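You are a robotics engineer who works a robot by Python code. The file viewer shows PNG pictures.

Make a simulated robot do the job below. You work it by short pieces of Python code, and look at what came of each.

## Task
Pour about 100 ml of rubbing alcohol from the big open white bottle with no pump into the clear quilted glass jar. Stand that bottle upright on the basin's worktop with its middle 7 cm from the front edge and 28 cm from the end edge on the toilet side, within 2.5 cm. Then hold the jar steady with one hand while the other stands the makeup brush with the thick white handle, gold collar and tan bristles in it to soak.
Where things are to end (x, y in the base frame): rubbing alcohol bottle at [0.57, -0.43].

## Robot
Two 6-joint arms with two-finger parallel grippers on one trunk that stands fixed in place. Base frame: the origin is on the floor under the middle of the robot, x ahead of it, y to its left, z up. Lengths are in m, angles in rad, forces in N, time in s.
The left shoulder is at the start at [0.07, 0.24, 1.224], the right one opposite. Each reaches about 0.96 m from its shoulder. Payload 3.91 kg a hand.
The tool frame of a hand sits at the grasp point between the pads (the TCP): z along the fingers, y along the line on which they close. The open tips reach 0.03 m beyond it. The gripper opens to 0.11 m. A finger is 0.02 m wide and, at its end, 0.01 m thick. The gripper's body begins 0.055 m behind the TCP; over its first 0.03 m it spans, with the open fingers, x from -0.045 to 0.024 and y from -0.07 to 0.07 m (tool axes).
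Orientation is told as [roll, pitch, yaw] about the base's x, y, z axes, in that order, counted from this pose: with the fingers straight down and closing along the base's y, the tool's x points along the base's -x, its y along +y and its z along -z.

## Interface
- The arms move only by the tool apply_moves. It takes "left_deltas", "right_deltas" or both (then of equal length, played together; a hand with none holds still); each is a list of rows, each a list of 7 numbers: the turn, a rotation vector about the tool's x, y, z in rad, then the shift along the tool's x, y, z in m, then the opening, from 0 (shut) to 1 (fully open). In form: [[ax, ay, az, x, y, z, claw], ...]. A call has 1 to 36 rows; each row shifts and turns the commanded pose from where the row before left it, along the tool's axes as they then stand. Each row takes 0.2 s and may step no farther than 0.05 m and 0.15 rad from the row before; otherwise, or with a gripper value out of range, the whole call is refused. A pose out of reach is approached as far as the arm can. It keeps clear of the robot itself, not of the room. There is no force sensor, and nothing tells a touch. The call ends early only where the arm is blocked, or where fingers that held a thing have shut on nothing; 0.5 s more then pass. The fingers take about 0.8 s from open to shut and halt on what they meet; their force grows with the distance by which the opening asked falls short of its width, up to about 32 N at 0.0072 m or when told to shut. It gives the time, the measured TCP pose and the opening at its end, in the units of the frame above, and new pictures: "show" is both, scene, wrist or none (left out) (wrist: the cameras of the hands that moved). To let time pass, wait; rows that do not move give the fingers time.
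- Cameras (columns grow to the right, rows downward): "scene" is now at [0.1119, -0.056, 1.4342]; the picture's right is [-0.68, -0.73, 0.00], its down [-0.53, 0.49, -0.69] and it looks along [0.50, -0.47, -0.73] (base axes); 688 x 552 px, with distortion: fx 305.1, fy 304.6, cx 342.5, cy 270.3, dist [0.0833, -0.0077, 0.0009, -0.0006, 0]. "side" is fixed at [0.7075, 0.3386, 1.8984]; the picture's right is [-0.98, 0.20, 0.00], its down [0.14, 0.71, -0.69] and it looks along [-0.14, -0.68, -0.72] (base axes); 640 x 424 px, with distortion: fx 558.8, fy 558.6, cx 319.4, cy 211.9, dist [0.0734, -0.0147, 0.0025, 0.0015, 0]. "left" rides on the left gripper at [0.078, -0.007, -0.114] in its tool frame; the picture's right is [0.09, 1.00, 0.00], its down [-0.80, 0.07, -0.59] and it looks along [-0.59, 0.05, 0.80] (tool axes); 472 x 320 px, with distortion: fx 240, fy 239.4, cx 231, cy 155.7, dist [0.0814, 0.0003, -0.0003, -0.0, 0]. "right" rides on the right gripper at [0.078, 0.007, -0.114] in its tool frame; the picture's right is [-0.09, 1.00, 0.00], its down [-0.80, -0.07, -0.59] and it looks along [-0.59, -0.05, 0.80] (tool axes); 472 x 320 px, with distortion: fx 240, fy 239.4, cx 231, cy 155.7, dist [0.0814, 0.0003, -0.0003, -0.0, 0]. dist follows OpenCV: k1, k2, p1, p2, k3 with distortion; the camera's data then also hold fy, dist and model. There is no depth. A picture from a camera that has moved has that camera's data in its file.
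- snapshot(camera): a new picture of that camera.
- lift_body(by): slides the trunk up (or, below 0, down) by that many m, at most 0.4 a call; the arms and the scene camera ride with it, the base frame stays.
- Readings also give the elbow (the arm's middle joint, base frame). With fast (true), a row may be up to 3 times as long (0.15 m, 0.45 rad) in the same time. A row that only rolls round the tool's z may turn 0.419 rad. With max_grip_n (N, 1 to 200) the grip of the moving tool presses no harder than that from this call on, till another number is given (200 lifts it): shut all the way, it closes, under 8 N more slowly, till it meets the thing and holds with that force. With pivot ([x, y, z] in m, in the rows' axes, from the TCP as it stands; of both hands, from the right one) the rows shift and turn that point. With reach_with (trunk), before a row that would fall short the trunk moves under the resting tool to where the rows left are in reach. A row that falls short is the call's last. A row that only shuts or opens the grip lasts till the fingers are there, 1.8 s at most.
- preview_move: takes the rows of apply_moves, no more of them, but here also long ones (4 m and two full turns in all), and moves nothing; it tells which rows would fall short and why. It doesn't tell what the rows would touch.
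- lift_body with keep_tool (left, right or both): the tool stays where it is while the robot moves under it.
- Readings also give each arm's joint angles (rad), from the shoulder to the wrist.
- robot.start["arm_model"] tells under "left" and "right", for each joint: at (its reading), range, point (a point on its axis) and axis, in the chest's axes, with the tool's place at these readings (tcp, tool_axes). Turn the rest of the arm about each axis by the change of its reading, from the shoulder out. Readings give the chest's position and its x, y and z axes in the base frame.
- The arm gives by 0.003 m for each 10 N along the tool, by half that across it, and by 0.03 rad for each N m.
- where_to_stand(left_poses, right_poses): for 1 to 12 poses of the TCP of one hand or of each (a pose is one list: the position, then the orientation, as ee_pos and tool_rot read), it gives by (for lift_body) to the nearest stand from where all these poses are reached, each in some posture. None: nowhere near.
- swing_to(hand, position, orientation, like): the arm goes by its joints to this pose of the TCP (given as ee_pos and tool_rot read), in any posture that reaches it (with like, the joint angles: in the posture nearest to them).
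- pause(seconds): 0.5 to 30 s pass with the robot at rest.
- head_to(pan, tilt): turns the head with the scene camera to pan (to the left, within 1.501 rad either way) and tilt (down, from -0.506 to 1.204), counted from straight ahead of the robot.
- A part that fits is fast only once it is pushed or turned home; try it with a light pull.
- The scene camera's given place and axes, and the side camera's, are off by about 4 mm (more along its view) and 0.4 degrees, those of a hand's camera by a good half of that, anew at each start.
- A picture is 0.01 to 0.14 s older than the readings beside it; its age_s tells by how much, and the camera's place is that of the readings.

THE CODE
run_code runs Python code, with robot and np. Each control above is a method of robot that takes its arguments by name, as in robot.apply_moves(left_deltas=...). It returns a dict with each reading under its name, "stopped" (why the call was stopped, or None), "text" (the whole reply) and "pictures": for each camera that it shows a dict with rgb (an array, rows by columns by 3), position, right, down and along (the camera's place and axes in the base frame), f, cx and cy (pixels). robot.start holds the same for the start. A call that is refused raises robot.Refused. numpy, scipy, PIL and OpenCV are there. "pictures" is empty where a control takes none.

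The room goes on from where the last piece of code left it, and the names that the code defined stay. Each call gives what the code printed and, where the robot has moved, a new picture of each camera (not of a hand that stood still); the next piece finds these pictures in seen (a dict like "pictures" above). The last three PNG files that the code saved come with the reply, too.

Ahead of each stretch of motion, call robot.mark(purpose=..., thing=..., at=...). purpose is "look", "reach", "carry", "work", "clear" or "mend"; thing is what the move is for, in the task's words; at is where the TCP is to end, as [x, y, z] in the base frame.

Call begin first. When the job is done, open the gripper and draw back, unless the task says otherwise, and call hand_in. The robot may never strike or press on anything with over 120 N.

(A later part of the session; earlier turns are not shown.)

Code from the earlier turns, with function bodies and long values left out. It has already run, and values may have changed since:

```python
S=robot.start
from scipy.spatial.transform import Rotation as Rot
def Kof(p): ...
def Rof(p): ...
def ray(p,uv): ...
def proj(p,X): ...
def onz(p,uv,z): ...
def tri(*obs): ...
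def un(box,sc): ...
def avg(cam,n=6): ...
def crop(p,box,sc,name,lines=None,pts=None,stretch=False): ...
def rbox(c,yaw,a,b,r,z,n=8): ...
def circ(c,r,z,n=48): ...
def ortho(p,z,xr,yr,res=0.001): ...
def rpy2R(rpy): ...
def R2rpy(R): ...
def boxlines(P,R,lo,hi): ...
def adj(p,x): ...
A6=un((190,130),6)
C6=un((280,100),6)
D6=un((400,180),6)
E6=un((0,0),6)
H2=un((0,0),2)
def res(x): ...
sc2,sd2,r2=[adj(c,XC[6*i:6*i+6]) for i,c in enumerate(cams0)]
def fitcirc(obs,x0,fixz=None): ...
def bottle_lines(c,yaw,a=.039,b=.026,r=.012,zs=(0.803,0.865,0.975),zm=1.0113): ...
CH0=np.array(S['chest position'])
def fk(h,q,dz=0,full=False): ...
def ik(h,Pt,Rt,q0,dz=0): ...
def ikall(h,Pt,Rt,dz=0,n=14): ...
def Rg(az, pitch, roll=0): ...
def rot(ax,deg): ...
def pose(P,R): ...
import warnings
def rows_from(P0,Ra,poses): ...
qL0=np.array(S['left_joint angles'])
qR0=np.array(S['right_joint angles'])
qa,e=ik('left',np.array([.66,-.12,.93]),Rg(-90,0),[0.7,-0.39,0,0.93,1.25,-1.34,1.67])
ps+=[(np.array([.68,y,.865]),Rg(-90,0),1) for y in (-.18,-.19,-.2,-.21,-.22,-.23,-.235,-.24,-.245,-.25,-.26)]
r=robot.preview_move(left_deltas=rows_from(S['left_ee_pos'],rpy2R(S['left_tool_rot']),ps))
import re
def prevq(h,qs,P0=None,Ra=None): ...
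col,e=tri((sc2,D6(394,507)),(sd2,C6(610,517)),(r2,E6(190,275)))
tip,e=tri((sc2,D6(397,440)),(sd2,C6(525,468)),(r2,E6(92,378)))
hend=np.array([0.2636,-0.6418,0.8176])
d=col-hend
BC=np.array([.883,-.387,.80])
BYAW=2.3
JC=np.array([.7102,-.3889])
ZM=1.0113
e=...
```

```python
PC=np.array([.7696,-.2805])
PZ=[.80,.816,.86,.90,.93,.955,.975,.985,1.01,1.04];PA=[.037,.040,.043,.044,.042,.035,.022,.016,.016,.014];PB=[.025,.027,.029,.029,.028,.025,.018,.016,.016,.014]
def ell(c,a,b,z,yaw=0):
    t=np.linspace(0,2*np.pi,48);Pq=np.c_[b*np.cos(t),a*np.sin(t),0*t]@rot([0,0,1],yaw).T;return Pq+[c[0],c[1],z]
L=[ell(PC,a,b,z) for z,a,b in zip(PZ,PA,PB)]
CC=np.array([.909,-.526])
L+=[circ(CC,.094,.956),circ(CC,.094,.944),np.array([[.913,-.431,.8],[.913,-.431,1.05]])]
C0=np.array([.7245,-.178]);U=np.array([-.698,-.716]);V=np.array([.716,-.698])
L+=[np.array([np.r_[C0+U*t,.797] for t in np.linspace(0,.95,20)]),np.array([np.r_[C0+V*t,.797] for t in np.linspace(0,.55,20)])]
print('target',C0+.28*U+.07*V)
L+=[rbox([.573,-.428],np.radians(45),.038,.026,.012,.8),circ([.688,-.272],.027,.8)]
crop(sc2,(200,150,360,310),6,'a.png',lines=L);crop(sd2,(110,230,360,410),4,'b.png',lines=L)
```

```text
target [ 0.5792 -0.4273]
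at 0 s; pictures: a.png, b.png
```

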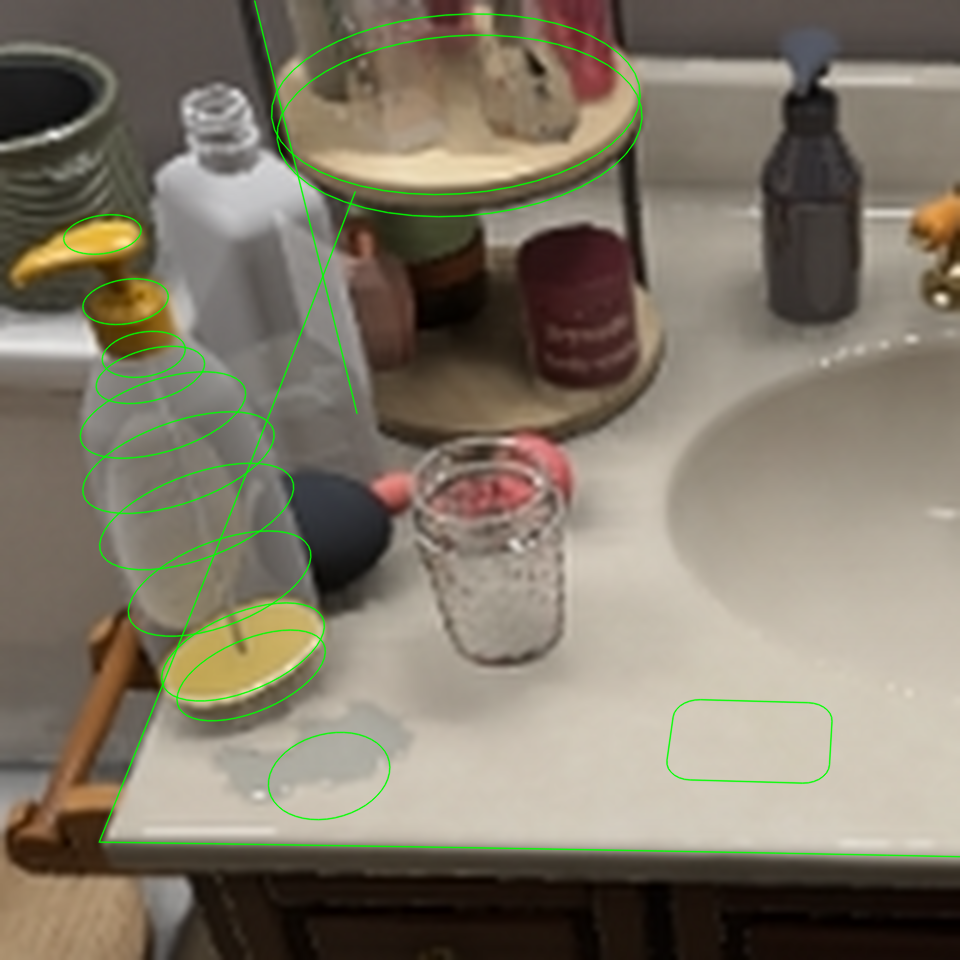

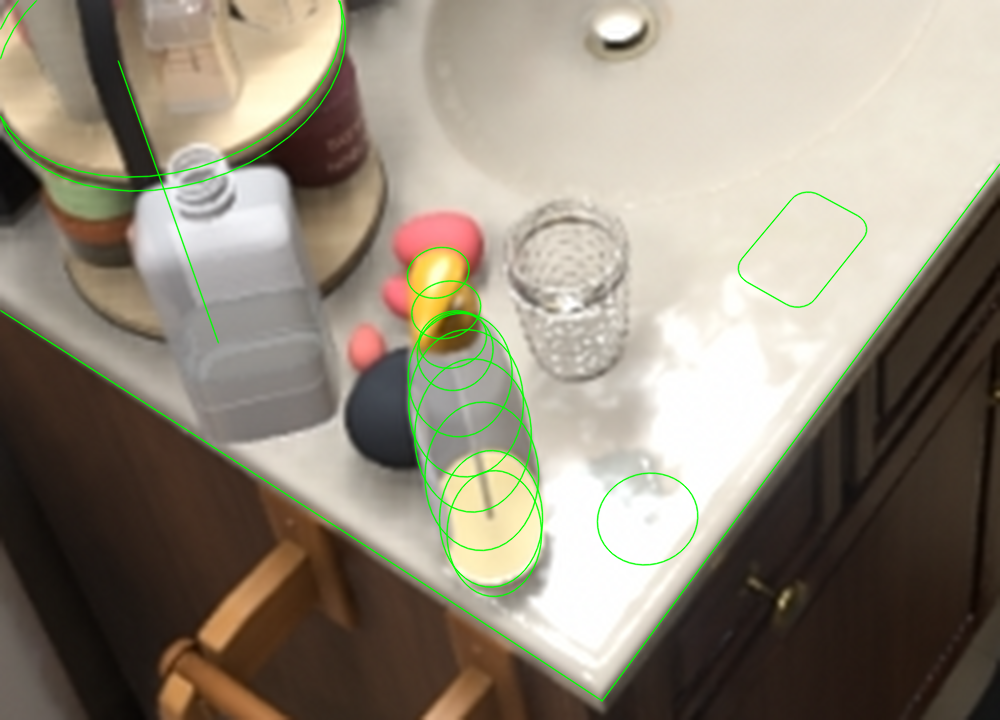

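```python
from scipy.interpolate import CubicSpline, PchipInterpolator
from scipy.spatial.transform import Slerp
def boxpts(lo,hi,st=.006):
    g=[np.linspace(l,h,max(2,int((h-l)/st)+1)) for l,h in zip(lo,hi)];G=np.stack(np.meshgrid(*g,indexing='ij'),-1)
    m=np.ones(G.shape[:3],bool);m[1:-1,1:-1,1:-1]=False;return G[m]
def cylpts(r,z0,z1): return np.vstack([circ([0,0],r,z,24) for z in np.linspace(z0,z1,6)])
BODY={'body':boxpts((-.025,-.06,-.10),(.025,.06,-.055)),'box':boxpts((-.046,-.025,-.10),(-.024,.025,-.055)),'cam':boxpts((.062,-.026,-.145),(.108,.026,-.10)),'flange':cylpts(.038,-.15,-.10)}
def fingers(w):
    f=np.vstack([boxpts((-.01,w/2,.005),(.01,w/2+.011,.03),.004),boxpts((-.011,w/2,-.055),(.011,w/2+.016,.005),.005)]);return np.vstack([f,f*[1,-1,1]])
def sd_cyl(X,c,r,z0,z1):
    d=np.c_[np.linalg.norm(X[:,:2]-np.array(c)[:2],axis=1)-r,np.abs(X[:,2]-(z0+z1)/2)-(z1-z0)/2];return np.minimum(d.max(1),0)+np.linalg.norm(np.maximum(d,0),axis=1)
def sd_box(X,lo,hi):
    lo,hi=np.array(lo),np.array(hi);d=np.abs(X-(lo+hi)/2)-(hi-lo)/2;return np.minimum(d.max(1),0)+np.linalg.norm(np.maximum(d,0),axis=1)
def uvz(X): return np.c_[(X[:,:2]-C0)@U,(X[:,:2]-C0)@V,X[:,2]]
from scipy.spatial import cKDTree
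pp=np.vstack([ell(PC,np.interp(z,PZ,PA),np.interp(z,PZ,PB),z) for z in np.arange(.8,1.046,.004)]+[np.linspace([.77,-.28,1.04],[.782,-.24,1.03],10)]);PT=cKDTree(pp)
def sd_pump(X):
    d=PT.query(X)[0];ins=(((X[:,0]-PC[0])/np.interp(X[:,2],PZ,PB))**2+((X[:,1]-PC[1])/np.interp(X[:,2],PZ,PA))**2<1)&(X[:,2]<1.04);return np.where(ins,-d,d)
def sd_bottle(X,c,yaw):
    Y=(X-np.r_[c[:2],.8])@rot([0,0,1],yaw);return np.minimum(sd_box(Y,(-.028,-.016,0),(.028,.016,.17))-.01,sd_cyl(Y,(0,0),.016,.17,.212))
OBS={'top':lambda X:sd_box(uvz(X),(0,0,0),(.95,.56,.802)),'jar':lambda X:sd_cyl(X,JC,.034,.8,.897),'pump':sd_pump,
 'shelf':lambda X:np.minimum(sd_cyl(X,CC,.094,.944,.957),sd_cyl(X,CC,.096,.8,.816)),'items':lambda X:sd_cyl(X,CC,.085,.8,1.13),
 'post':lambda X:sd_cyl(X,(.925,-.435),.009,.8,1.1),'sponge':lambda X:np.minimum(sd_cyl(X,(.811,-.352),.036,.8,.85),sd_cyl(X,(.80,-.44),.04,.8,.84)),
 'bottle':lambda X:sd_bottle(X,BC,BYAW),'wall':lambda X:sd_box(uvz(X),(.93,-.09,0),(1.1,.7,2.4)),'door':lambda X:sd_box(uvz(X),(.91,-.105,0),(1.1,-.03,2.4)),
 'soap':lambda X:sd_cyl(X,(.822,-.69),.035,.8,.97),'tap':lambda X:sd_cyl(X,(.71,-.78),.1,.8,.92)}
def parts(h,q,dz,w,held=None,PR=None):
    Pp,Rr,pts=fk(h,q,dz,True)
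    if PR is not None: Pp,Rr=PR
    o={k:(v@Rr.T+Pp,0) for k,v in BODY.items()};o['fing']=(fingers(w)@Rr.T+Pp,0)
    o['wrist']=(pts[5][None],.062);o['fore']=(np.linspace(pts[3],pts[5],12),.055);o['elbow']=(pts[3][None],.08)
    if held is not None:o['held']=(held@Rr.T+Pp,0)
    return o
def check(h,poses,q0,dz,held=None,skip=(),lim=.03,verbose=True):
    q=np.array(q0,float);best={};qs=[]
    for i,(Pp,Rr,g) in enumerate(poses):
        q,e=ik(h,np.array(Pp),Rr,q,dz);qs.append(q)
        if e>1e-3: print('  ik err',i,round(e,4),q)
        for pn,(X,r) in parts(h,q,dz,g*.11,held,(Pp,Rr)).items():
            for on,f in OBS.items():
                if on in skip or (pn,on) in skip: continue
                d=f(X).min()-r
                if d<best.get((pn,on),(9,))[0]: best[(pn,on)]=(round(float(d),3),i)
    qs=np.array(qs)
    if verbose: print(h,len(poses),'rows; qmin',qs.min(0).round(2),'qmax',qs.max(0).round(2),'end',qs[-1].round(2));print('  near:',{k:v for k,v in best.items() if v[0]<lim})
    return qs
def retime(fun,n=None,vp=.04,vr=.13,ease=.2,N=300):
    ss=np.linspace(0,1,N);Ps=[fun(s) for s in ss]
    c=np.r_[0,np.cumsum([max(np.linalg.norm(b[0]-a[0])/vp,Rot.from_matrix(a[1].T@b[1]).magnitude()/vr,1e-9) for a,b in zip(Ps,Ps[1:])])]
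    need=int(np.ceil(c[-1]/(1-ease)));n=n or need
    t=np.linspace(0,1,1001);v=np.minimum(1,np.minimum(t,1-t)/ease);x=np.cumsum(v);x=(x-x[0])/(x[-1]-x[0])
    return [fun(np.interp(np.interp((i+1)/n,t,x)*c[-1],c,ss)) for i in range(n)]
def orth(R): u,s,v=np.linalg.svd(R);return u@v
def jpath(h,qs,dz,P0,Ra,g0,g1,ts=None):
    qs=np.array(qs,float);ts=np.linspace(0,1,len(qs)) if ts is None else ts;sp=PchipInterpolator(ts,qs)
    Pf,Rf=fk(h,qs[0],dz);dP=np.array(P0)-Pf;dR=Rot.from_matrix(Ra@Rf.T).as_rotvec()
    def f(s):
        Pp,Rr=fk(h,sp(s),dz);return Pp+dP*(1-s),orth(Rot.from_rotvec(dR*(1-s)).as_matrix()@Rr),g0+(g1-g0)*min(1,s*1.5)
    return f
def cpath(keys,ts=None):
    Ps=np.array([k[0] for k in keys],float);Rs=[k[1] for k in keys]
    if ts is None:
        ts=np.r_[0,np.cumsum([max(np.linalg.norm(Ps[i+1]-Ps[i])/.04,Rot.from_matrix(Rs[i].T@Rs[i+1]).magnitude()/.13,1e-3) for i in range(len(keys)-1)])];ts/=ts[-1]
    sp=PchipInterpolator(ts,Ps);sg=PchipInterpolator(ts,[k[2] for k in keys]);Rm=Rs[len(Rs)//2]
    sr=PchipInterpolator(ts,[Rot.from_matrix(r@Rm.T).as_rotvec() for r in Rs])
    return lambda s:(sp(s),Rot.from_rotvec(sr(s)).as_matrix()@Rm,float(np.clip(sg(s),0,1)))
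CMD={h:(np.array(S[h+'_ee_pos']),rpy2R(S[h+'_tool_rot']),1.) for h in ('left','right')};LAST=S
def kw(**ps): return {h+'_deltas':rows_from(CMD[h][0],CMD[h][1],p) for h,p in ps.items()}
def prev(**ps): print('preview:',robot.preview_move(**kw(**ps))['text'])
def go(opts={},**ps):
    global LAST
    r=robot.apply_moves(**kw(**ps),**opts);LAST=r
    print('t',r['t'],'stopped',r['stopped'],'chest',r['chest position'])
    for h,p in ps.items():
        CMD[h]=p[-1];Rm=rpy2R(r[h+'_tool_rot'])
        print(' ',h,r[h+'_ee_pos'],'err',np.array(r[h+'_ee_pos'])-p[-1][0],Rot.from_matrix(Rm@p[-1][1].T).as_rotvec(),'open',r[h+'_opening'],r[h+'_joint angles'])
    return r
def Q(h): return np.array(LAST[h+'_joint angles'])
def DZ(): return LAST['chest position'][2]-CH0[2]
PHI=17
Rgr=Rg(BYAW,PHI);Pg=np.array([.870,-.3875,.922]);Ppre=Pg-.085*Rgr[:,2]
qpre,e=ik('right',Ppre,Rgr,[.67,.27,0,1.12,-2.6,.6,-.27]);print(qpre,e)
qg,e=ik('right',Pg,Rgr,qpre);print(qg,e)
for Pt,az in [(Pg+[0,0,.06],BYAW),(Pg+[-.03,0,.11],BYAW+5),(Pg+[-.1,0,.125],20)]: print(ik('right',Pt,Rg(az,PHI),qg))
qmid,e=ik('right',Ppre+[-.09,0,.05],Rg(12,22),qpre);print(qmid,e)
pR=retime(jpath('right',[qR0,qmid,qpre],0,*CMD['right'][:2],1,.68,ts=[0,.85,1]))
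check('right',pR,qR0,0);print(np.array([p[0] for p in pR[::3]]))
qsb,e=ik('left',np.array([.69,-.16,.93]),Rg(-88,0),qa);print(qsb,e)
pL=retime(jpath('left',[qL0,qsb],0,*CMD['left'][:2],1,.5));check('left',pL,qL0,0);print(np.array([p[0] for p in pL[::3]]))
check('right',retime(cpath([(Ppre,Rgr,.68),(Pg,Rgr,.68)]),n=6),qpre,0);
```

```text
[ 0.4759  0.346   0.      1.4605 -2.6892  0.6731 -0.1196] 5.735833140194728e-09
[ 0.6779  0.2635  0.      1.0744 -2.6073  0.5181 -0.3348] 1.5379904045871303e-12
(array([ 0.7149,  0.2789,  0.    ,  1.1769, -2.6773,  0.647 , -0.2395]), np.float64(4.0224786556686427e-13))
(array([ 0.6933,  0.3434,  0.    ,  1.3448, -2.5614,  0.8021, -0.2631]), np.float64(7.832492992895597e-09))
(array([ 0.5714,  0.4989,  0.    ,  1.5412, -2.2047,  0.9123, -0.3965]), np.float64(1.0695961255457055e-11))
[ 0.3452  0.5613  0.      1.7817 -2.4314  0.9081 -0.0884] 2.5640730562857794e-11
  ik err 26 0.0014 [-0.9866  2.5656  0.      1.7886 -0.7353 -0.7683 -0.0447]
  ik err 27 0.0224 [-1.0584  2.5656  0.      1.709  -0.7782 -0.815   0.0442]
  ik err 28 0.0411 [-1.1016  2.5656  0.      1.6378 -0.8149 -0.8299  0.1168]
  ik err 29 0.0573 [-1.1299  2.5656  0.      1.5857 -0.8457 -0.8356  0.1669]
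  ik err 30 0.0698 [-1.1482  2.5656  0.      1.5523 -0.869  -0.8387  0.1966]
  ik err 31 0.0777 [-1.1519  2.5656  0.      1.5405 -0.8786 -0.8328  0.2064]
  ik err 32 0.0804 [-1.1519  2.5656  0.      1.5381 -0.881  -0.8297  0.2081]
right 33 rows; qmin [-1.15  1.62  0.    1.54 -1.84 -0.84 -2.25] qmax [ 0.45  2.57  0.    2.42 -0.38  1.82  0.21] end [-1.15  2.57  0.    1.54 -0.88 -0.83  0.21]
  near: {('box', 'jar'): (0.022, 32), ('fing', 'pump'): (0.018, 32)}
[[ 0.3126 -0.3924  1.1623]
 [ 0.3225 -0.3883  1.1549]
 [ 0.3466 -0.379   1.1409]
 [ 0.3805 -0.3684  1.1277]
 [ 0.4198 -0.3598  1.118 ]
 [ 0.4648 -0.3553  1.1104]
 [ 0.516  -0.3567  1.1022]
 [ 0.5744 -0.3659  1.0879]
 [ 0.6437 -0.3829  1.0531]
 [ 0.7212 -0.3933  0.9784]
 [ 0.7786 -0.3936  0.9523]]
[ 0.6841 -0.3315  0.      0.8998  1.3063 -1.3323  1.6114] 5.22065711609473e-09
  ik err 14 0.0079 [-0.5152  1.8483  0.      1.6189  2.8623 -0.5331  0.3617]
  ik err 15 0.0333 [-0.528   1.8012  0.      1.6679  2.8623 -0.4405  0.436 ]
  ik err 16 0.0626 [-0.5371  1.755   0.      1.7231  2.8623 -0.3602  0.5122]
  ik err 17 0.0929 [-0.5361  1.7021  0.      1.7752  2.8623 -0.3059  0.5755]
  ik err 18 0.1226 [-0.5159  1.6164  0.      1.8182  2.8623 -0.2831  0.6102]
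left 40 rows; qmin [-0.54 -0.33  0.    0.9   1.31 -1.33  0.36] qmax [ 0.68  2.51  0.    2.13  2.86 -0.28  1.61] end [ 0.68 -0.33  0.    0.9   1.31 -1.33  1.61]
  near: {}
[[ 0.4514  0.379   1.1   ]
 [ 0.4675  0.3973  1.1082]
 [ 0.4963  0.4417  1.1187]
 [ 0.5258  0.5044  1.1079]
 [ 0.5527  0.5467  1.0586]
 [ 0.5901  0.5387  0.9776]
 [ 0.6376  0.4675  0.8993]
 [ 0.678   0.3666  0.8546]
 [ 0.7071  0.2537  0.8377]
 [ 0.7226  0.137   0.8428]
 [ 0.7234  0.0212  0.8652]
 [ 0.7104 -0.0809  0.8974]
 [ 0.6959 -0.1408  0.9215]
 [ 0.69   -0.16    0.93  ]]
right 6 rows; qmin [ 0.49  0.26  0.    1.07 -2.69  0.52 -0.33] qmax [ 0.68  0.34  0.    1.43 -2.61  0.66 -0.14] end [ 0.68  0.26  0.    1.07 -2.61  0.52 -0.33]
  near: {('body', 'pump'): (0.009, 5), ('body', 'shelf'): (0.019, 5), ('body', 'items'): (0.027, 5), ('body', 'bottle'): (0.02, 5), ('box', 'jar'): (0.015, 3), ('flange', 'jar'): (0.023, 4), ('fing', 'pump'): (0.018, 2), ('fing', 'shelf'): (0.008, 5), ('fing', 'items'): (0.005, 5), ('fing', 'post'): (0.012, 5), ('fing', 'bottle'): (0.011, 2), ('wrist', 'jar'): (0.019, 5), ('fore', 'jar'): (0.024, 5)}
at 0 s; pictures: none, as the robot has not moved
```

```python
def swing(h,Pt,Rt,q):
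    global LAST
    r=robot.swing_to(hand=h,position=[float(v) for v in Pt],orientation=[float(v) for v in R2rpy(Rt)],like=[float(v) for v in q]);LAST=r
    CMD[h]=(np.array(Pt,float),Rt,CMD[h][2]);print(r['text']);print('rot err',Rot.from_matrix(rpy2R(r[h+'_tool_rot'])@Rt.T).as_rotvec());return r
Psb=np.array([.70,-.145,.96]);Rsb=Rg(-90,3)
qsb,e=ik('left',Psb,Rsb,qa);print(qsb,e)
robot.mark(purpose='look',thing='clear quilted glass jar',at=Psb.tolist())
try: r=swing('left',Psb,Rsb,qsb)
except robot.Refused as e: print('refused',e)
```

```text
[ 0.7344 -0.312   0.      0.9334  1.2647 -1.3938  1.7008] 5.954168911429468e-09
t: 7.0
left_ee_pos: [0.7001, -0.1461, 0.9589]
left_tool_rot: [-0.036, 1.519, 1.531]
left_opening: 0.1101
left_joint angles: [0.731, -0.309, 0.0, 0.939, 1.269, -1.398, 1.696]
left_elbow: [0.3436, 0.1144, 0.9462]
right_ee_pos: [0.3108, -0.3937, 1.1625]
right_tool_rot: [0.0, 0.004, 0.001]
right_opening: 0.1101
right_joint angles: [0.463, 1.642, 0.0, 2.428, -1.173, 1.817, -2.253]
right_elbow: [0.0781, -0.6498, 1.2571]
trunk travel left (down, up): [-0.719, 0.221]
chest position: [0.0033, -0.0025, 1.2233]
chest axes: [[1.0, 0.0, -0.0026], [0.0, 1.0, 0.0019], [0.0026, -0.0019, 1.0]]
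head pan, tilt: [-0.752, 0.81]
rot err [-0.0006 -0.0019 -0.0038]
at 7 s; pictures: scene, left, side
```

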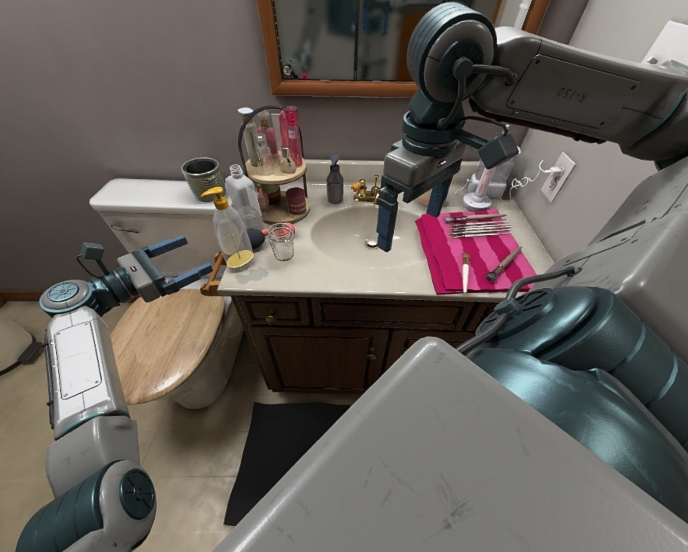

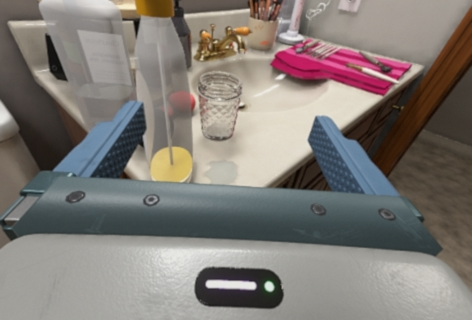

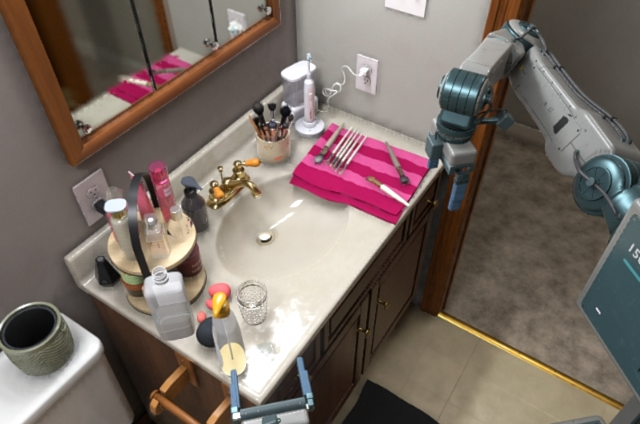

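```python
l1,_=avg('left',10)
JL=[circ(JC,.032,.8952),circ(JC,.026,.802)]
crop(l1,(20,0,270,190),4,'a.png',lines=JL+bottle_lines(BC,np.radians(BYAW),a=.038,zs=(.803,.863,.968))+[ell(PC,.04,.027,.816)])
crop(l1,(185,60,260,150),11,'b.png')
PHI=19;GAZ=3.5
Rgr=Rg(GAZ,PHI);Pg=np.array([.870,-.3875,.925])
Pm=np.array([.72,-.402,1.005]);Rm=Rg(7,17)
qmid,e=ik('right',Pm,Rm,qpre);print(qmid,e)
for t in np.linspace(0,1,11):
    q=qR0+(qmid-qR0)*t;o=parts('right',q,0,.11)
    print(round(t,1),fk('right',q)[0],min((round(float(f(X).min()-r),3),pn,on) for pn,(X,r) in o.items() for on,f in OBS.items()))
```

```text
[ 0.3696  0.5239  0.      1.7365 -2.5411  0.8086 -0.0327] 3.8641826936183594e-11
0.0 [ 0.3101 -0.3905  1.1628] (0.046, 'elbow', 'door')
0.1 [ 0.3646 -0.3859  1.156 ] (0.057, 'elbow', 'door')
0.2 [ 0.418  -0.3842  1.151 ] (0.073, 'elbow', 'door')
0.3 [ 0.4692 -0.3857  1.1459] (0.093, 'elbow', 'door')
0.4 [ 0.5175 -0.3901  1.139 ] (0.115, 'elbow', 'door')
0.5 [ 0.5623 -0.3966  1.1286] (0.14, 'elbow', 'door')
0.6 [ 0.603  -0.4037  1.1136] (0.162, 'elbow', 'top')
0.7 [ 0.6393 -0.4097  1.0934] (0.138, 'elbow', 'top')
0.8 [ 0.671  -0.4126  1.0681] (0.102, 'fing', 'pump')
0.9 [ 0.6978 -0.4106  1.0382] (0.068, 'fing', 'pump')
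1.0 [ 0.72  -0.402  1.005] (0.041, 'fing', 'pump')
at 7 s; pictures: a.png, b.png
```

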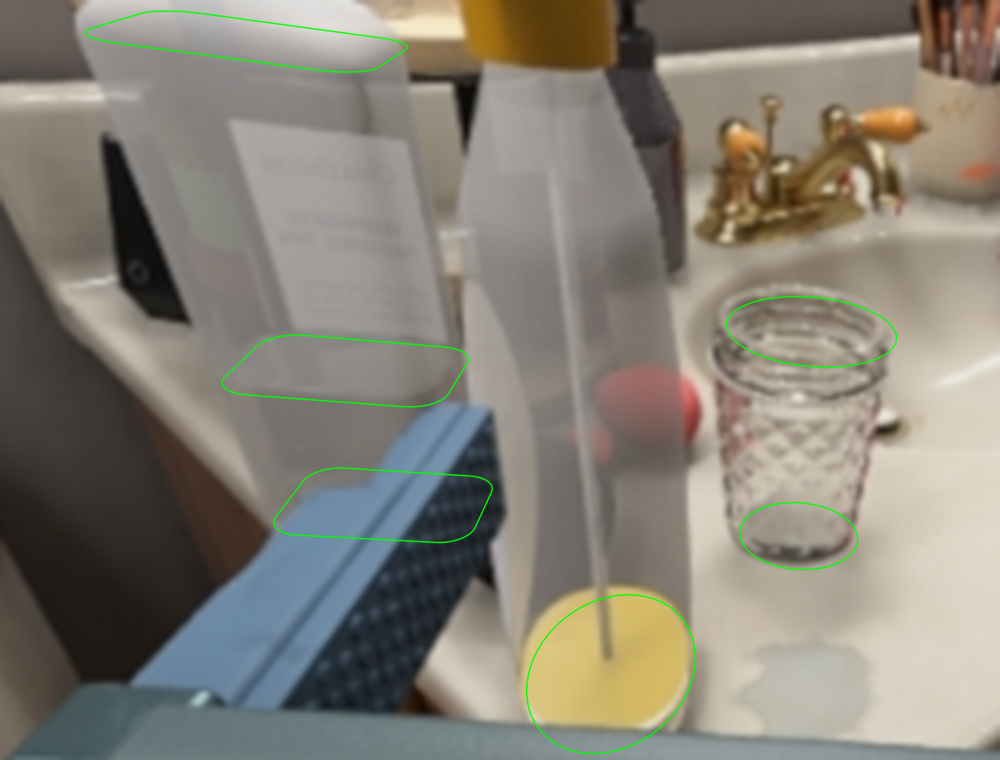

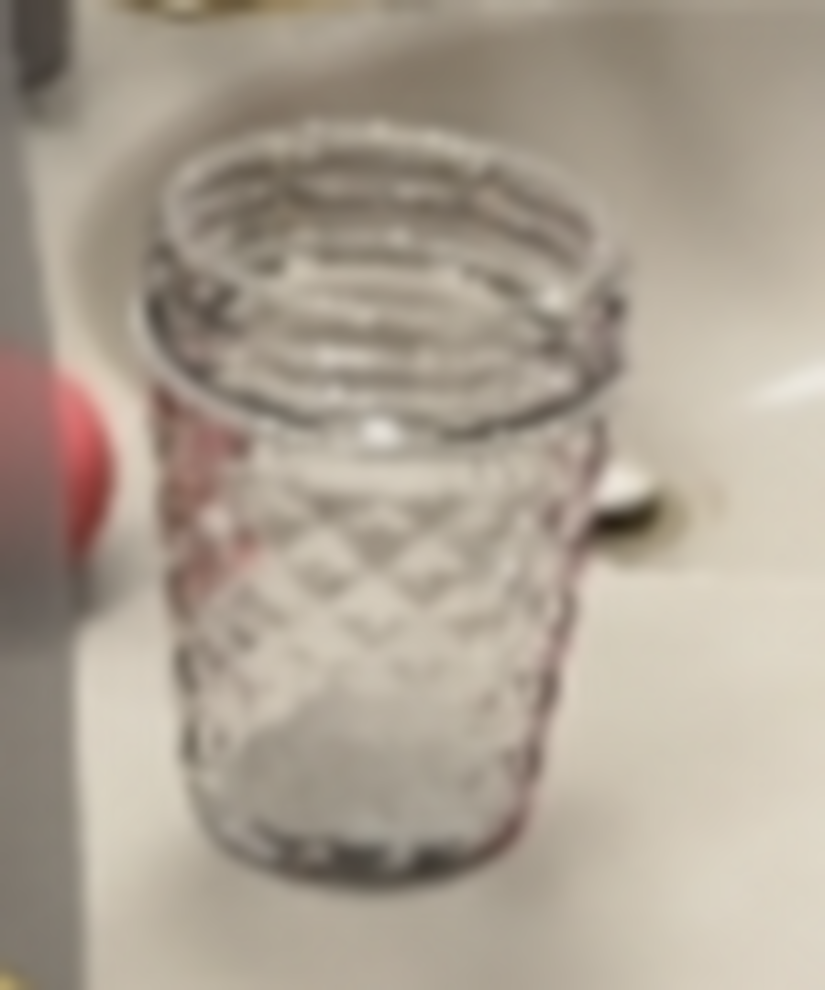

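```python
Pm=np.array([.715,-.404,1.005])
robot.mark(purpose='reach',thing='rubbing alcohol bottle',at=Pg.tolist())
try: r=swing('right',Pm,Rm,qmid)
except robot.Refused as e: print('refused',e)
rA,_=avg('right',6)
crop(rA,(100,0,400,200),4,'a.png',lines=JL+bottle_lines(BC,np.radians(BYAW),a=.038,zs=(.803,.863,.968))+[ell(PC,.04,.027,.816),ell(PC,.042,.028,.93),circ(CC,.094,.956)])
```

```text
refused it found no way there; nothing moved
at 7 s; pictures: scene, side, a.png
```

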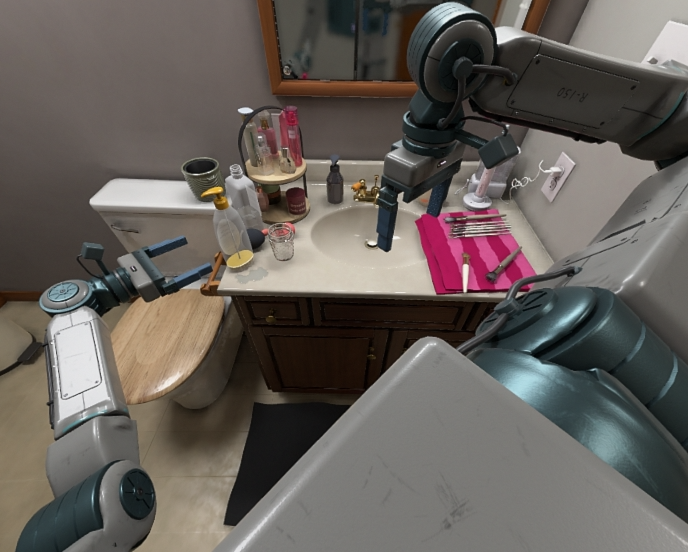

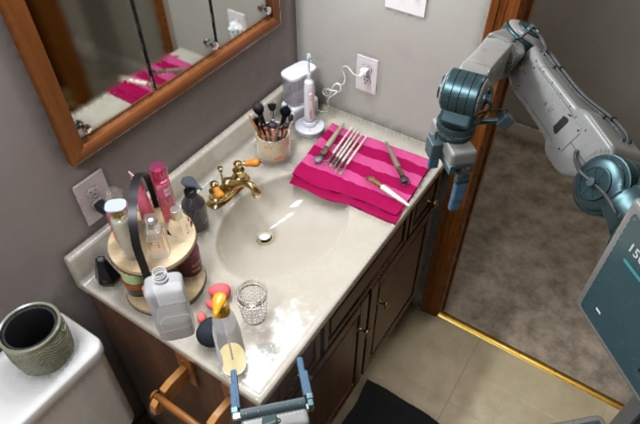

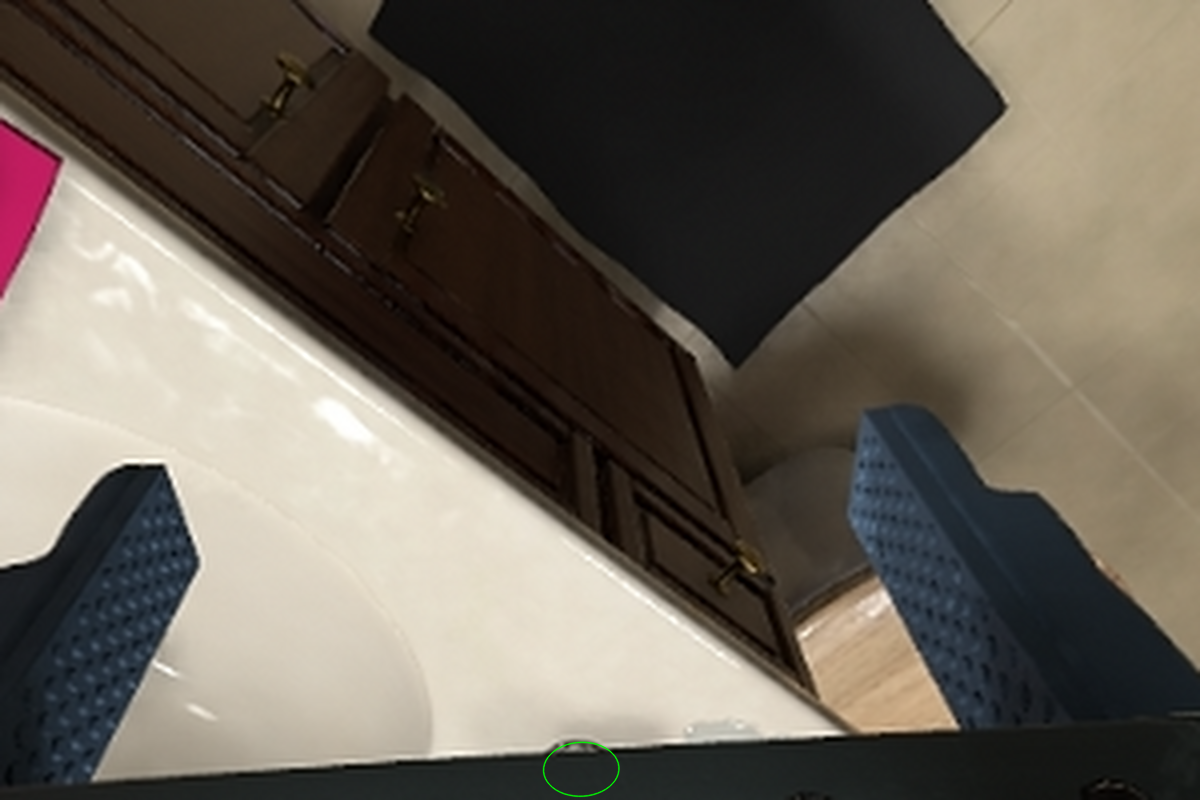

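```python
qR0=Q('right');CMD['right']=(np.array(LAST['right_ee_pos']),rpy2R(LAST['right_tool_rot']),1.)
Ppre=Pg-.085*Rgr[:,2];qpre,e=ik('right',Ppre,Rgr,qpre);qmid,e=ik('right',Pm,Rm,qpre)
pR=retime(jpath('right',[qR0,qmid,qpre],0,*CMD['right'][:2],1,.68,ts=[0,.85,1]))
print(len(pR));prev(right=pR)
print(robot.where_to_stand(right_poses=[pose(Pm,Rm),pose(Pg,Rgr)])['text'])
for t in np.linspace(0,.2,9):
    q=qR0+(qmid-qR0)*t;J=np.array([(fk('right',q+1e-4*np.eye(7)[i],0,True)[2][5]-fk('right',q,0,True)[2][5])/1e-4 for i in (0,1,3)]);print(q.round(2),np.linalg.det(J))
```

```text
35
preview: right hand would fall short: row 22, 23, 24, 25, 26, 27, 28, 29, 30, 31, 32, 33, 34 (row 22: joint 4 at its end (1 is at the shoulder); short by 0.013 m and 0.087 rad; another posture of the arm reaches the last pose; with reach_with the robot looks for a place from which the rows are in reach)
by: -0.2
[ 0.46  1.64  0.    2.43 -1.17  1.82 -2.25] 0.0011626363234049815
[ 0.46  1.61  0.    2.41 -1.21  1.79 -2.2 ] 0.0007449871366925773
[ 0.46  1.59  0.    2.39 -1.24  1.77 -2.14] 0.0002869524171346518
[ 0.46  1.56  0.    2.38 -1.28  1.74 -2.09] -0.00021261546746238977
[ 0.45  1.53  0.    2.36 -1.31  1.72 -2.03] -0.000754771319655697
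[ 0.45  1.5   0.    2.34 -1.34  1.69 -1.97] -0.001340469436072222
[ 0.45  1.48  0.    2.33 -1.38  1.67 -1.92] -0.0019705561722578023
[ 0.44  1.45  0.    2.31 -1.41  1.64 -1.86] -0.002645762787275255
[ 0.44  1.42  0.    2.29 -1.45  1.61 -1.81] -0.003366698602509322
at 7 s; pictures: scene, side
```

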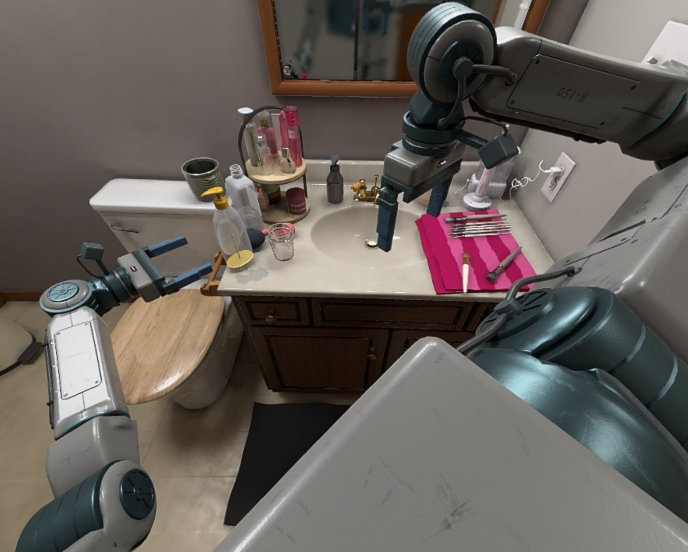

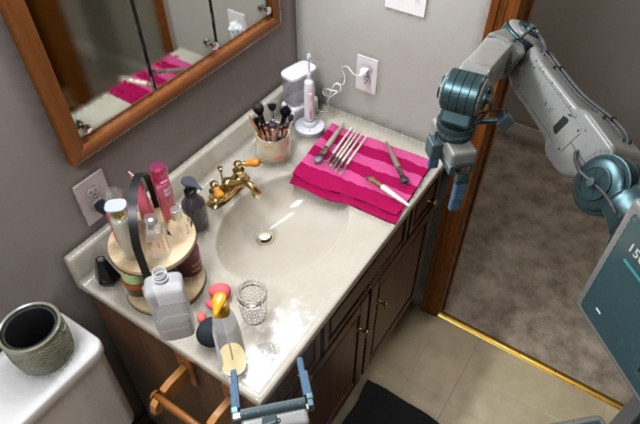

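```python
for t in (.3,.5,.7,.85,1):
    q=qR0+(qmid-qR0)*t;print(t,robot.where_to_stand(right_poses=[pose(*fk('right',q))])['text'])
print(robot.where_to_stand(right_poses=[pose(Ppre,Rgr)])['text'],robot.where_to_stand(right_poses=[pose(Pg,Rgr)])['text'])
print(R2rpy(Rm),np.abs(rpy2R(R2rpy(Rm))-Rm).max())
qs=check('right',pR,qR0,0);print(qs.round(2))
```

```text
0.3 by: 0.0
0.5 by: 0.0
0.7 by: 0.0
0.85 by: 0.0
1 by: 0.0
by: 0.0 by: -0.2
[ 0.      1.2741 -3.0194] 2.220446049250313e-16
right 35 rows; qmin [ 0.36  0.36  0.    1.46 -2.66  0.73 -2.23] qmax [ 0.5   1.57  0.    2.42 -1.19  1.89 -0.02] end [ 0.5   0.36  0.    1.46 -2.66  0.73 -0.14]
  near: {('fing', 'pump'): (0.021, 34), ('fing', 'shelf'): (0.028, 34)}
[[ 0.49  1.57  0.    2.42 -1.19  1.89 -2.23]
 [ 0.49  1.57  0.    2.42 -1.2   1.88 -2.2 ]
 [ 0.48  1.57  0.    2.42 -1.21  1.85 -2.17]
 [ 0.47  1.57  0.    2.42 -1.24  1.82 -2.12]
 [ 0.45  1.57  0.    2.41 -1.26  1.78 -2.05]
 [ 0.43  1.57  0.    2.41 -1.3   1.72 -1.97]
 [ 0.41  1.57  0.    2.41 -1.33  1.66 -1.88]
 [ 0.39  1.57  0.    2.4  -1.37  1.59 -1.78]
 [ 0.37  1.57  0.    2.4  -1.41  1.52 -1.67]
 [ 0.39  1.49  0.    2.39 -1.47  1.53 -1.56]
 [ 0.39  1.45  0.    2.38 -1.52  1.51 -1.45]
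 [ 0.39  1.41  0.    2.37 -1.57  1.48 -1.35]
 [ 0.39  1.37  0.    2.36 -1.61  1.45 -1.25]
 [ 0.39  1.33  0.    2.35 -1.66  1.42 -1.15]
 [ 0.38  1.29  0.    2.33 -1.71  1.39 -1.05]
 [ 0.38  1.26  0.    2.32 -1.76  1.35 -0.95]
 [ 0.38  1.22  0.    2.3  -1.81  1.32 -0.86]
 [ 0.38  1.18  0.    2.28 -1.86  1.28 -0.77]
 [ 0.37  1.14  0.    2.25 -1.91  1.24 -0.68]
 [ 0.37  1.1   0.    2.23 -1.96  1.21 -0.59]
 [ 0.37  1.06  0.    2.2  -2.01  1.17 -0.51]
 [ 0.37  1.01  0.    2.17 -2.07  1.13 -0.43]
 [ 0.36  0.96  0.    2.13 -2.13  1.09 -0.35]
 [ 0.36  0.91  0.    2.09 -2.18  1.05 -0.27]
 [ 0.36  0.85  0.    2.04 -2.25  1.   -0.2 ]
 [ 0.36  0.78  0.    1.98 -2.32  0.95 -0.13]
 [ 0.36  0.7   0.    1.91 -2.39  0.9  -0.07]
 [ 0.36  0.62  0.    1.83 -2.47  0.85 -0.03]
 [ 0.36  0.55  0.    1.76 -2.53  0.81 -0.02]
 [ 0.37  0.49  0.    1.69 -2.57  0.78 -0.03]
 [ 0.41  0.44  0.    1.61 -2.61  0.76 -0.06]
 [ 0.45  0.4   0.    1.54 -2.63  0.75 -0.1 ]
 [ 0.48  0.38  0.    1.5  -2.64  0.74 -0.12]
 [ 0.49  0.36  0.    1.47 -2.65  0.73 -0.14]
 [ 0.5   0.36  0.    1.46 -2.66  0.73 -0.14]]
at 7 s; pictures: scene, side
```

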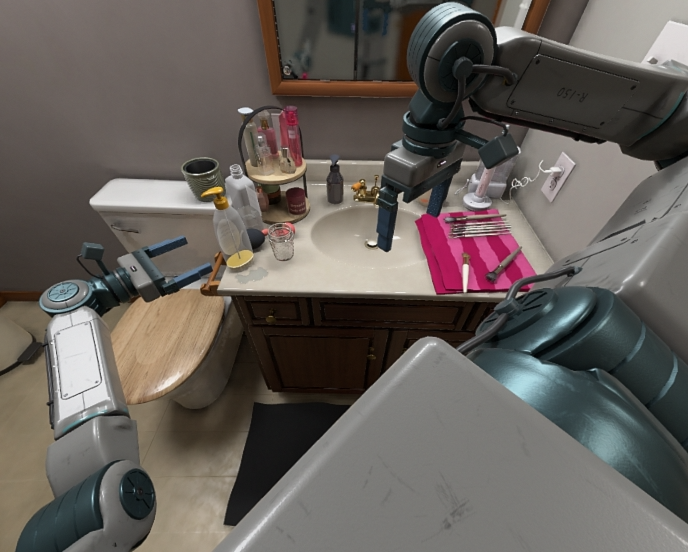

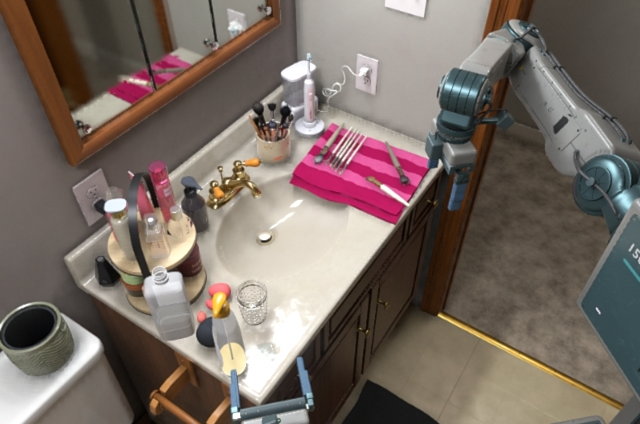

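```python
for t in (.88,.75,.55,.35):
    q=qR0+(qmid-qR0)*t;Pt,Rt=fk('right',q)
    try:
        r=swing('right',Pt,orth(Rt),q);print('done',t);break
    except robot.Refused as e: print(t,'refused',e)
```

```text
t: 11.6
left_ee_pos: [0.7006, -0.1464, 0.9593]
left_tool_rot: [-0.051, 1.519, 1.518]
left_opening: 0.1101
left_joint angles: [0.731, -0.311, 0.0, 0.942, 1.267, -1.398, 1.7]
left_elbow: [0.3446, 0.1165, 0.9476]
right_ee_pos: [0.6881, -0.4128, 1.0437]
right_tool_rot: [0.629, 1.121, -2.256]
right_opening: 0.1101
right_joint angles: [-0.853, 2.471, 0.0, 1.845, -0.749, -0.695, -0.387]
right_elbow: [0.3219, -0.4932, 1.4198]
trunk travel left (down, up): [-0.719, 0.221]
chest position: [0.0045, -0.0016, 1.2231]
chest axes: [[1.0, 0.0, -0.0035], [0.0, 1.0, 0.0017], [0.0035, -0.0017, 1.0]]
head pan, tilt: [-0.752, 0.81]
rot err [ 0.0017 -0.0002  0.0046]
done 0.88
at 12 s; pictures: scene, right, side
```

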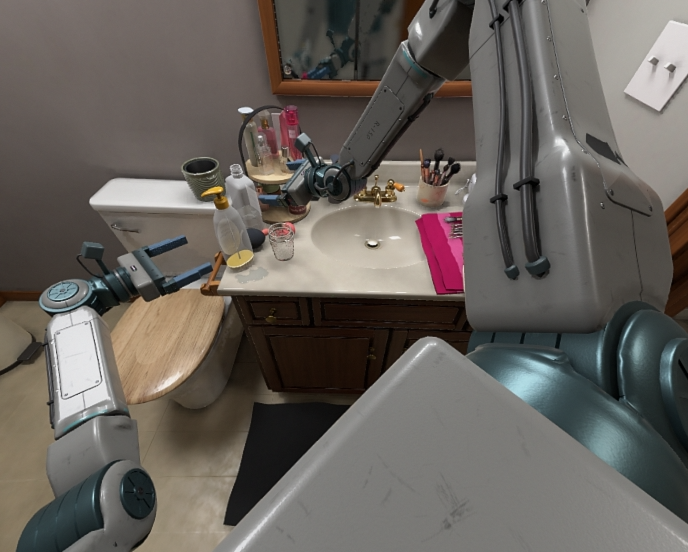

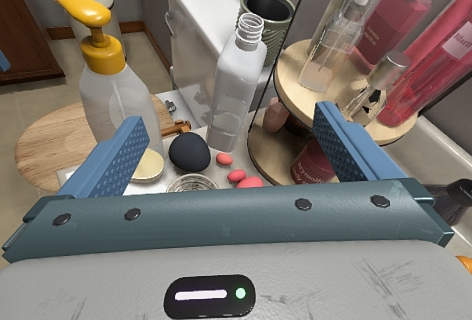

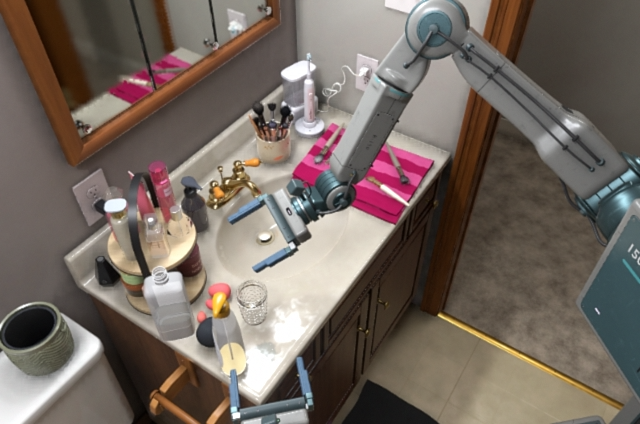

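```python
rA,_=avg('right',6)
crop(rA,(60,0,360,200),4,'a.png',lines=JL+bottle_lines(BC,np.radians(BYAW),a=.038,zs=(.803,.863,.968))+[ell(PC,.04,.027,.816),ell(PC,.042,.028,.93),circ(CC,.094,.956)])
crop(rA,(180,0,310,170),7,'b.png')
qc=Q('right');print(fk('right',qc)[0])
for t in np.linspace(0,1,11):
    q=qc+(qmid-qc)*t;o=parts('right',q,0,.11)
    print(round(t,1),q.round(2),fk('right',q)[0],o['elbow'][0],min((round(float(f(X).min()-r),3),pn,on) for pn,(X,r) in o.items() for on,f in OBS.items()))
el=np.array(S['right_elbow'])
crop(sd2,(400,0,640,330),4,'c.png',pts=[el],lines=[np.array([[x,y,z] for z in np.linspace(0,1.5,10)]) for x,y in [(-.0083,-.7788),(.0573,-.8105)]])
```

```text
[ 0.6857 -0.4088  1.0474]
0.0 [-0.85  2.47  0.    1.84 -0.75 -0.7  -0.39] [ 0.6857 -0.4088  1.0474] [[ 0.3261 -0.4937  1.4192]] (0.078, 'fing', 'pump')
0.1 [-0.73  2.28  0.    1.84 -0.93 -0.54 -0.35] [ 0.6681 -0.4534  1.0722] [[ 0.2639 -0.5507  1.4077]] (0.107, 'fing', 'items')
0.2 [-0.61  2.08  0.    1.83 -1.11 -0.39 -0.31] [ 0.647  -0.4905  1.0844] [[ 0.203  -0.5961  1.3765]] (0.128, 'fing', 'items')
0.3 [-0.49  1.89  0.    1.82 -1.29 -0.24 -0.28] [ 0.6271 -0.5188  1.0842] [[ 0.1495 -0.6281  1.3274]] (0.106, 'elbow', 'door')
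0.4 [-0.37  1.7   0.    1.81 -1.46 -0.09 -0.24] [ 0.6126 -0.537   1.0735] [[ 0.1084 -0.6457  1.2642]] (0.065, 'elbow', 'door')
0.5 [-0.25  1.5   0.    1.8  -1.64  0.06 -0.2 ] [ 0.6066 -0.5442  1.0555] [[ 0.0838 -0.6481  1.1917]] (0.049, 'elbow', 'door')
0.6 [-0.13  1.31  0.    1.79 -1.82  0.21 -0.17] [ 0.611  -0.5397  1.0341] [[ 0.0775 -0.6353  1.116 ]] (0.057, 'elbow', 'door')
0.7 [-0.01  1.12  0.    1.78 -2.    0.36 -0.13] [ 0.6261 -0.5233  1.0141] [[ 0.0899 -0.6077  1.0434]] (0.087, 'elbow', 'door')
0.8 [ 0.11  0.92  0.    1.77 -2.18  0.51 -0.09] [ 0.6505 -0.4948  1.0001] [[ 0.1192 -0.5663  0.98  ]] (0.084, 'fing', 'jar')
0.9 [ 0.24  0.73  0.    1.76 -2.36  0.66 -0.06] [ 0.6816 -0.4548  0.996 ] [[ 0.1618 -0.5128  0.9309]] (0.078, 'fing', 'jar')
1.0 [ 0.36  0.54  0.    1.75 -2.54  0.81 -0.02] [ 0.715 -0.404  1.005] [[ 0.2127 -0.449   0.9   ]] (0.046, 'fing', 'pump')
at 12 s; pictures: a.png, b.png, c.png
```

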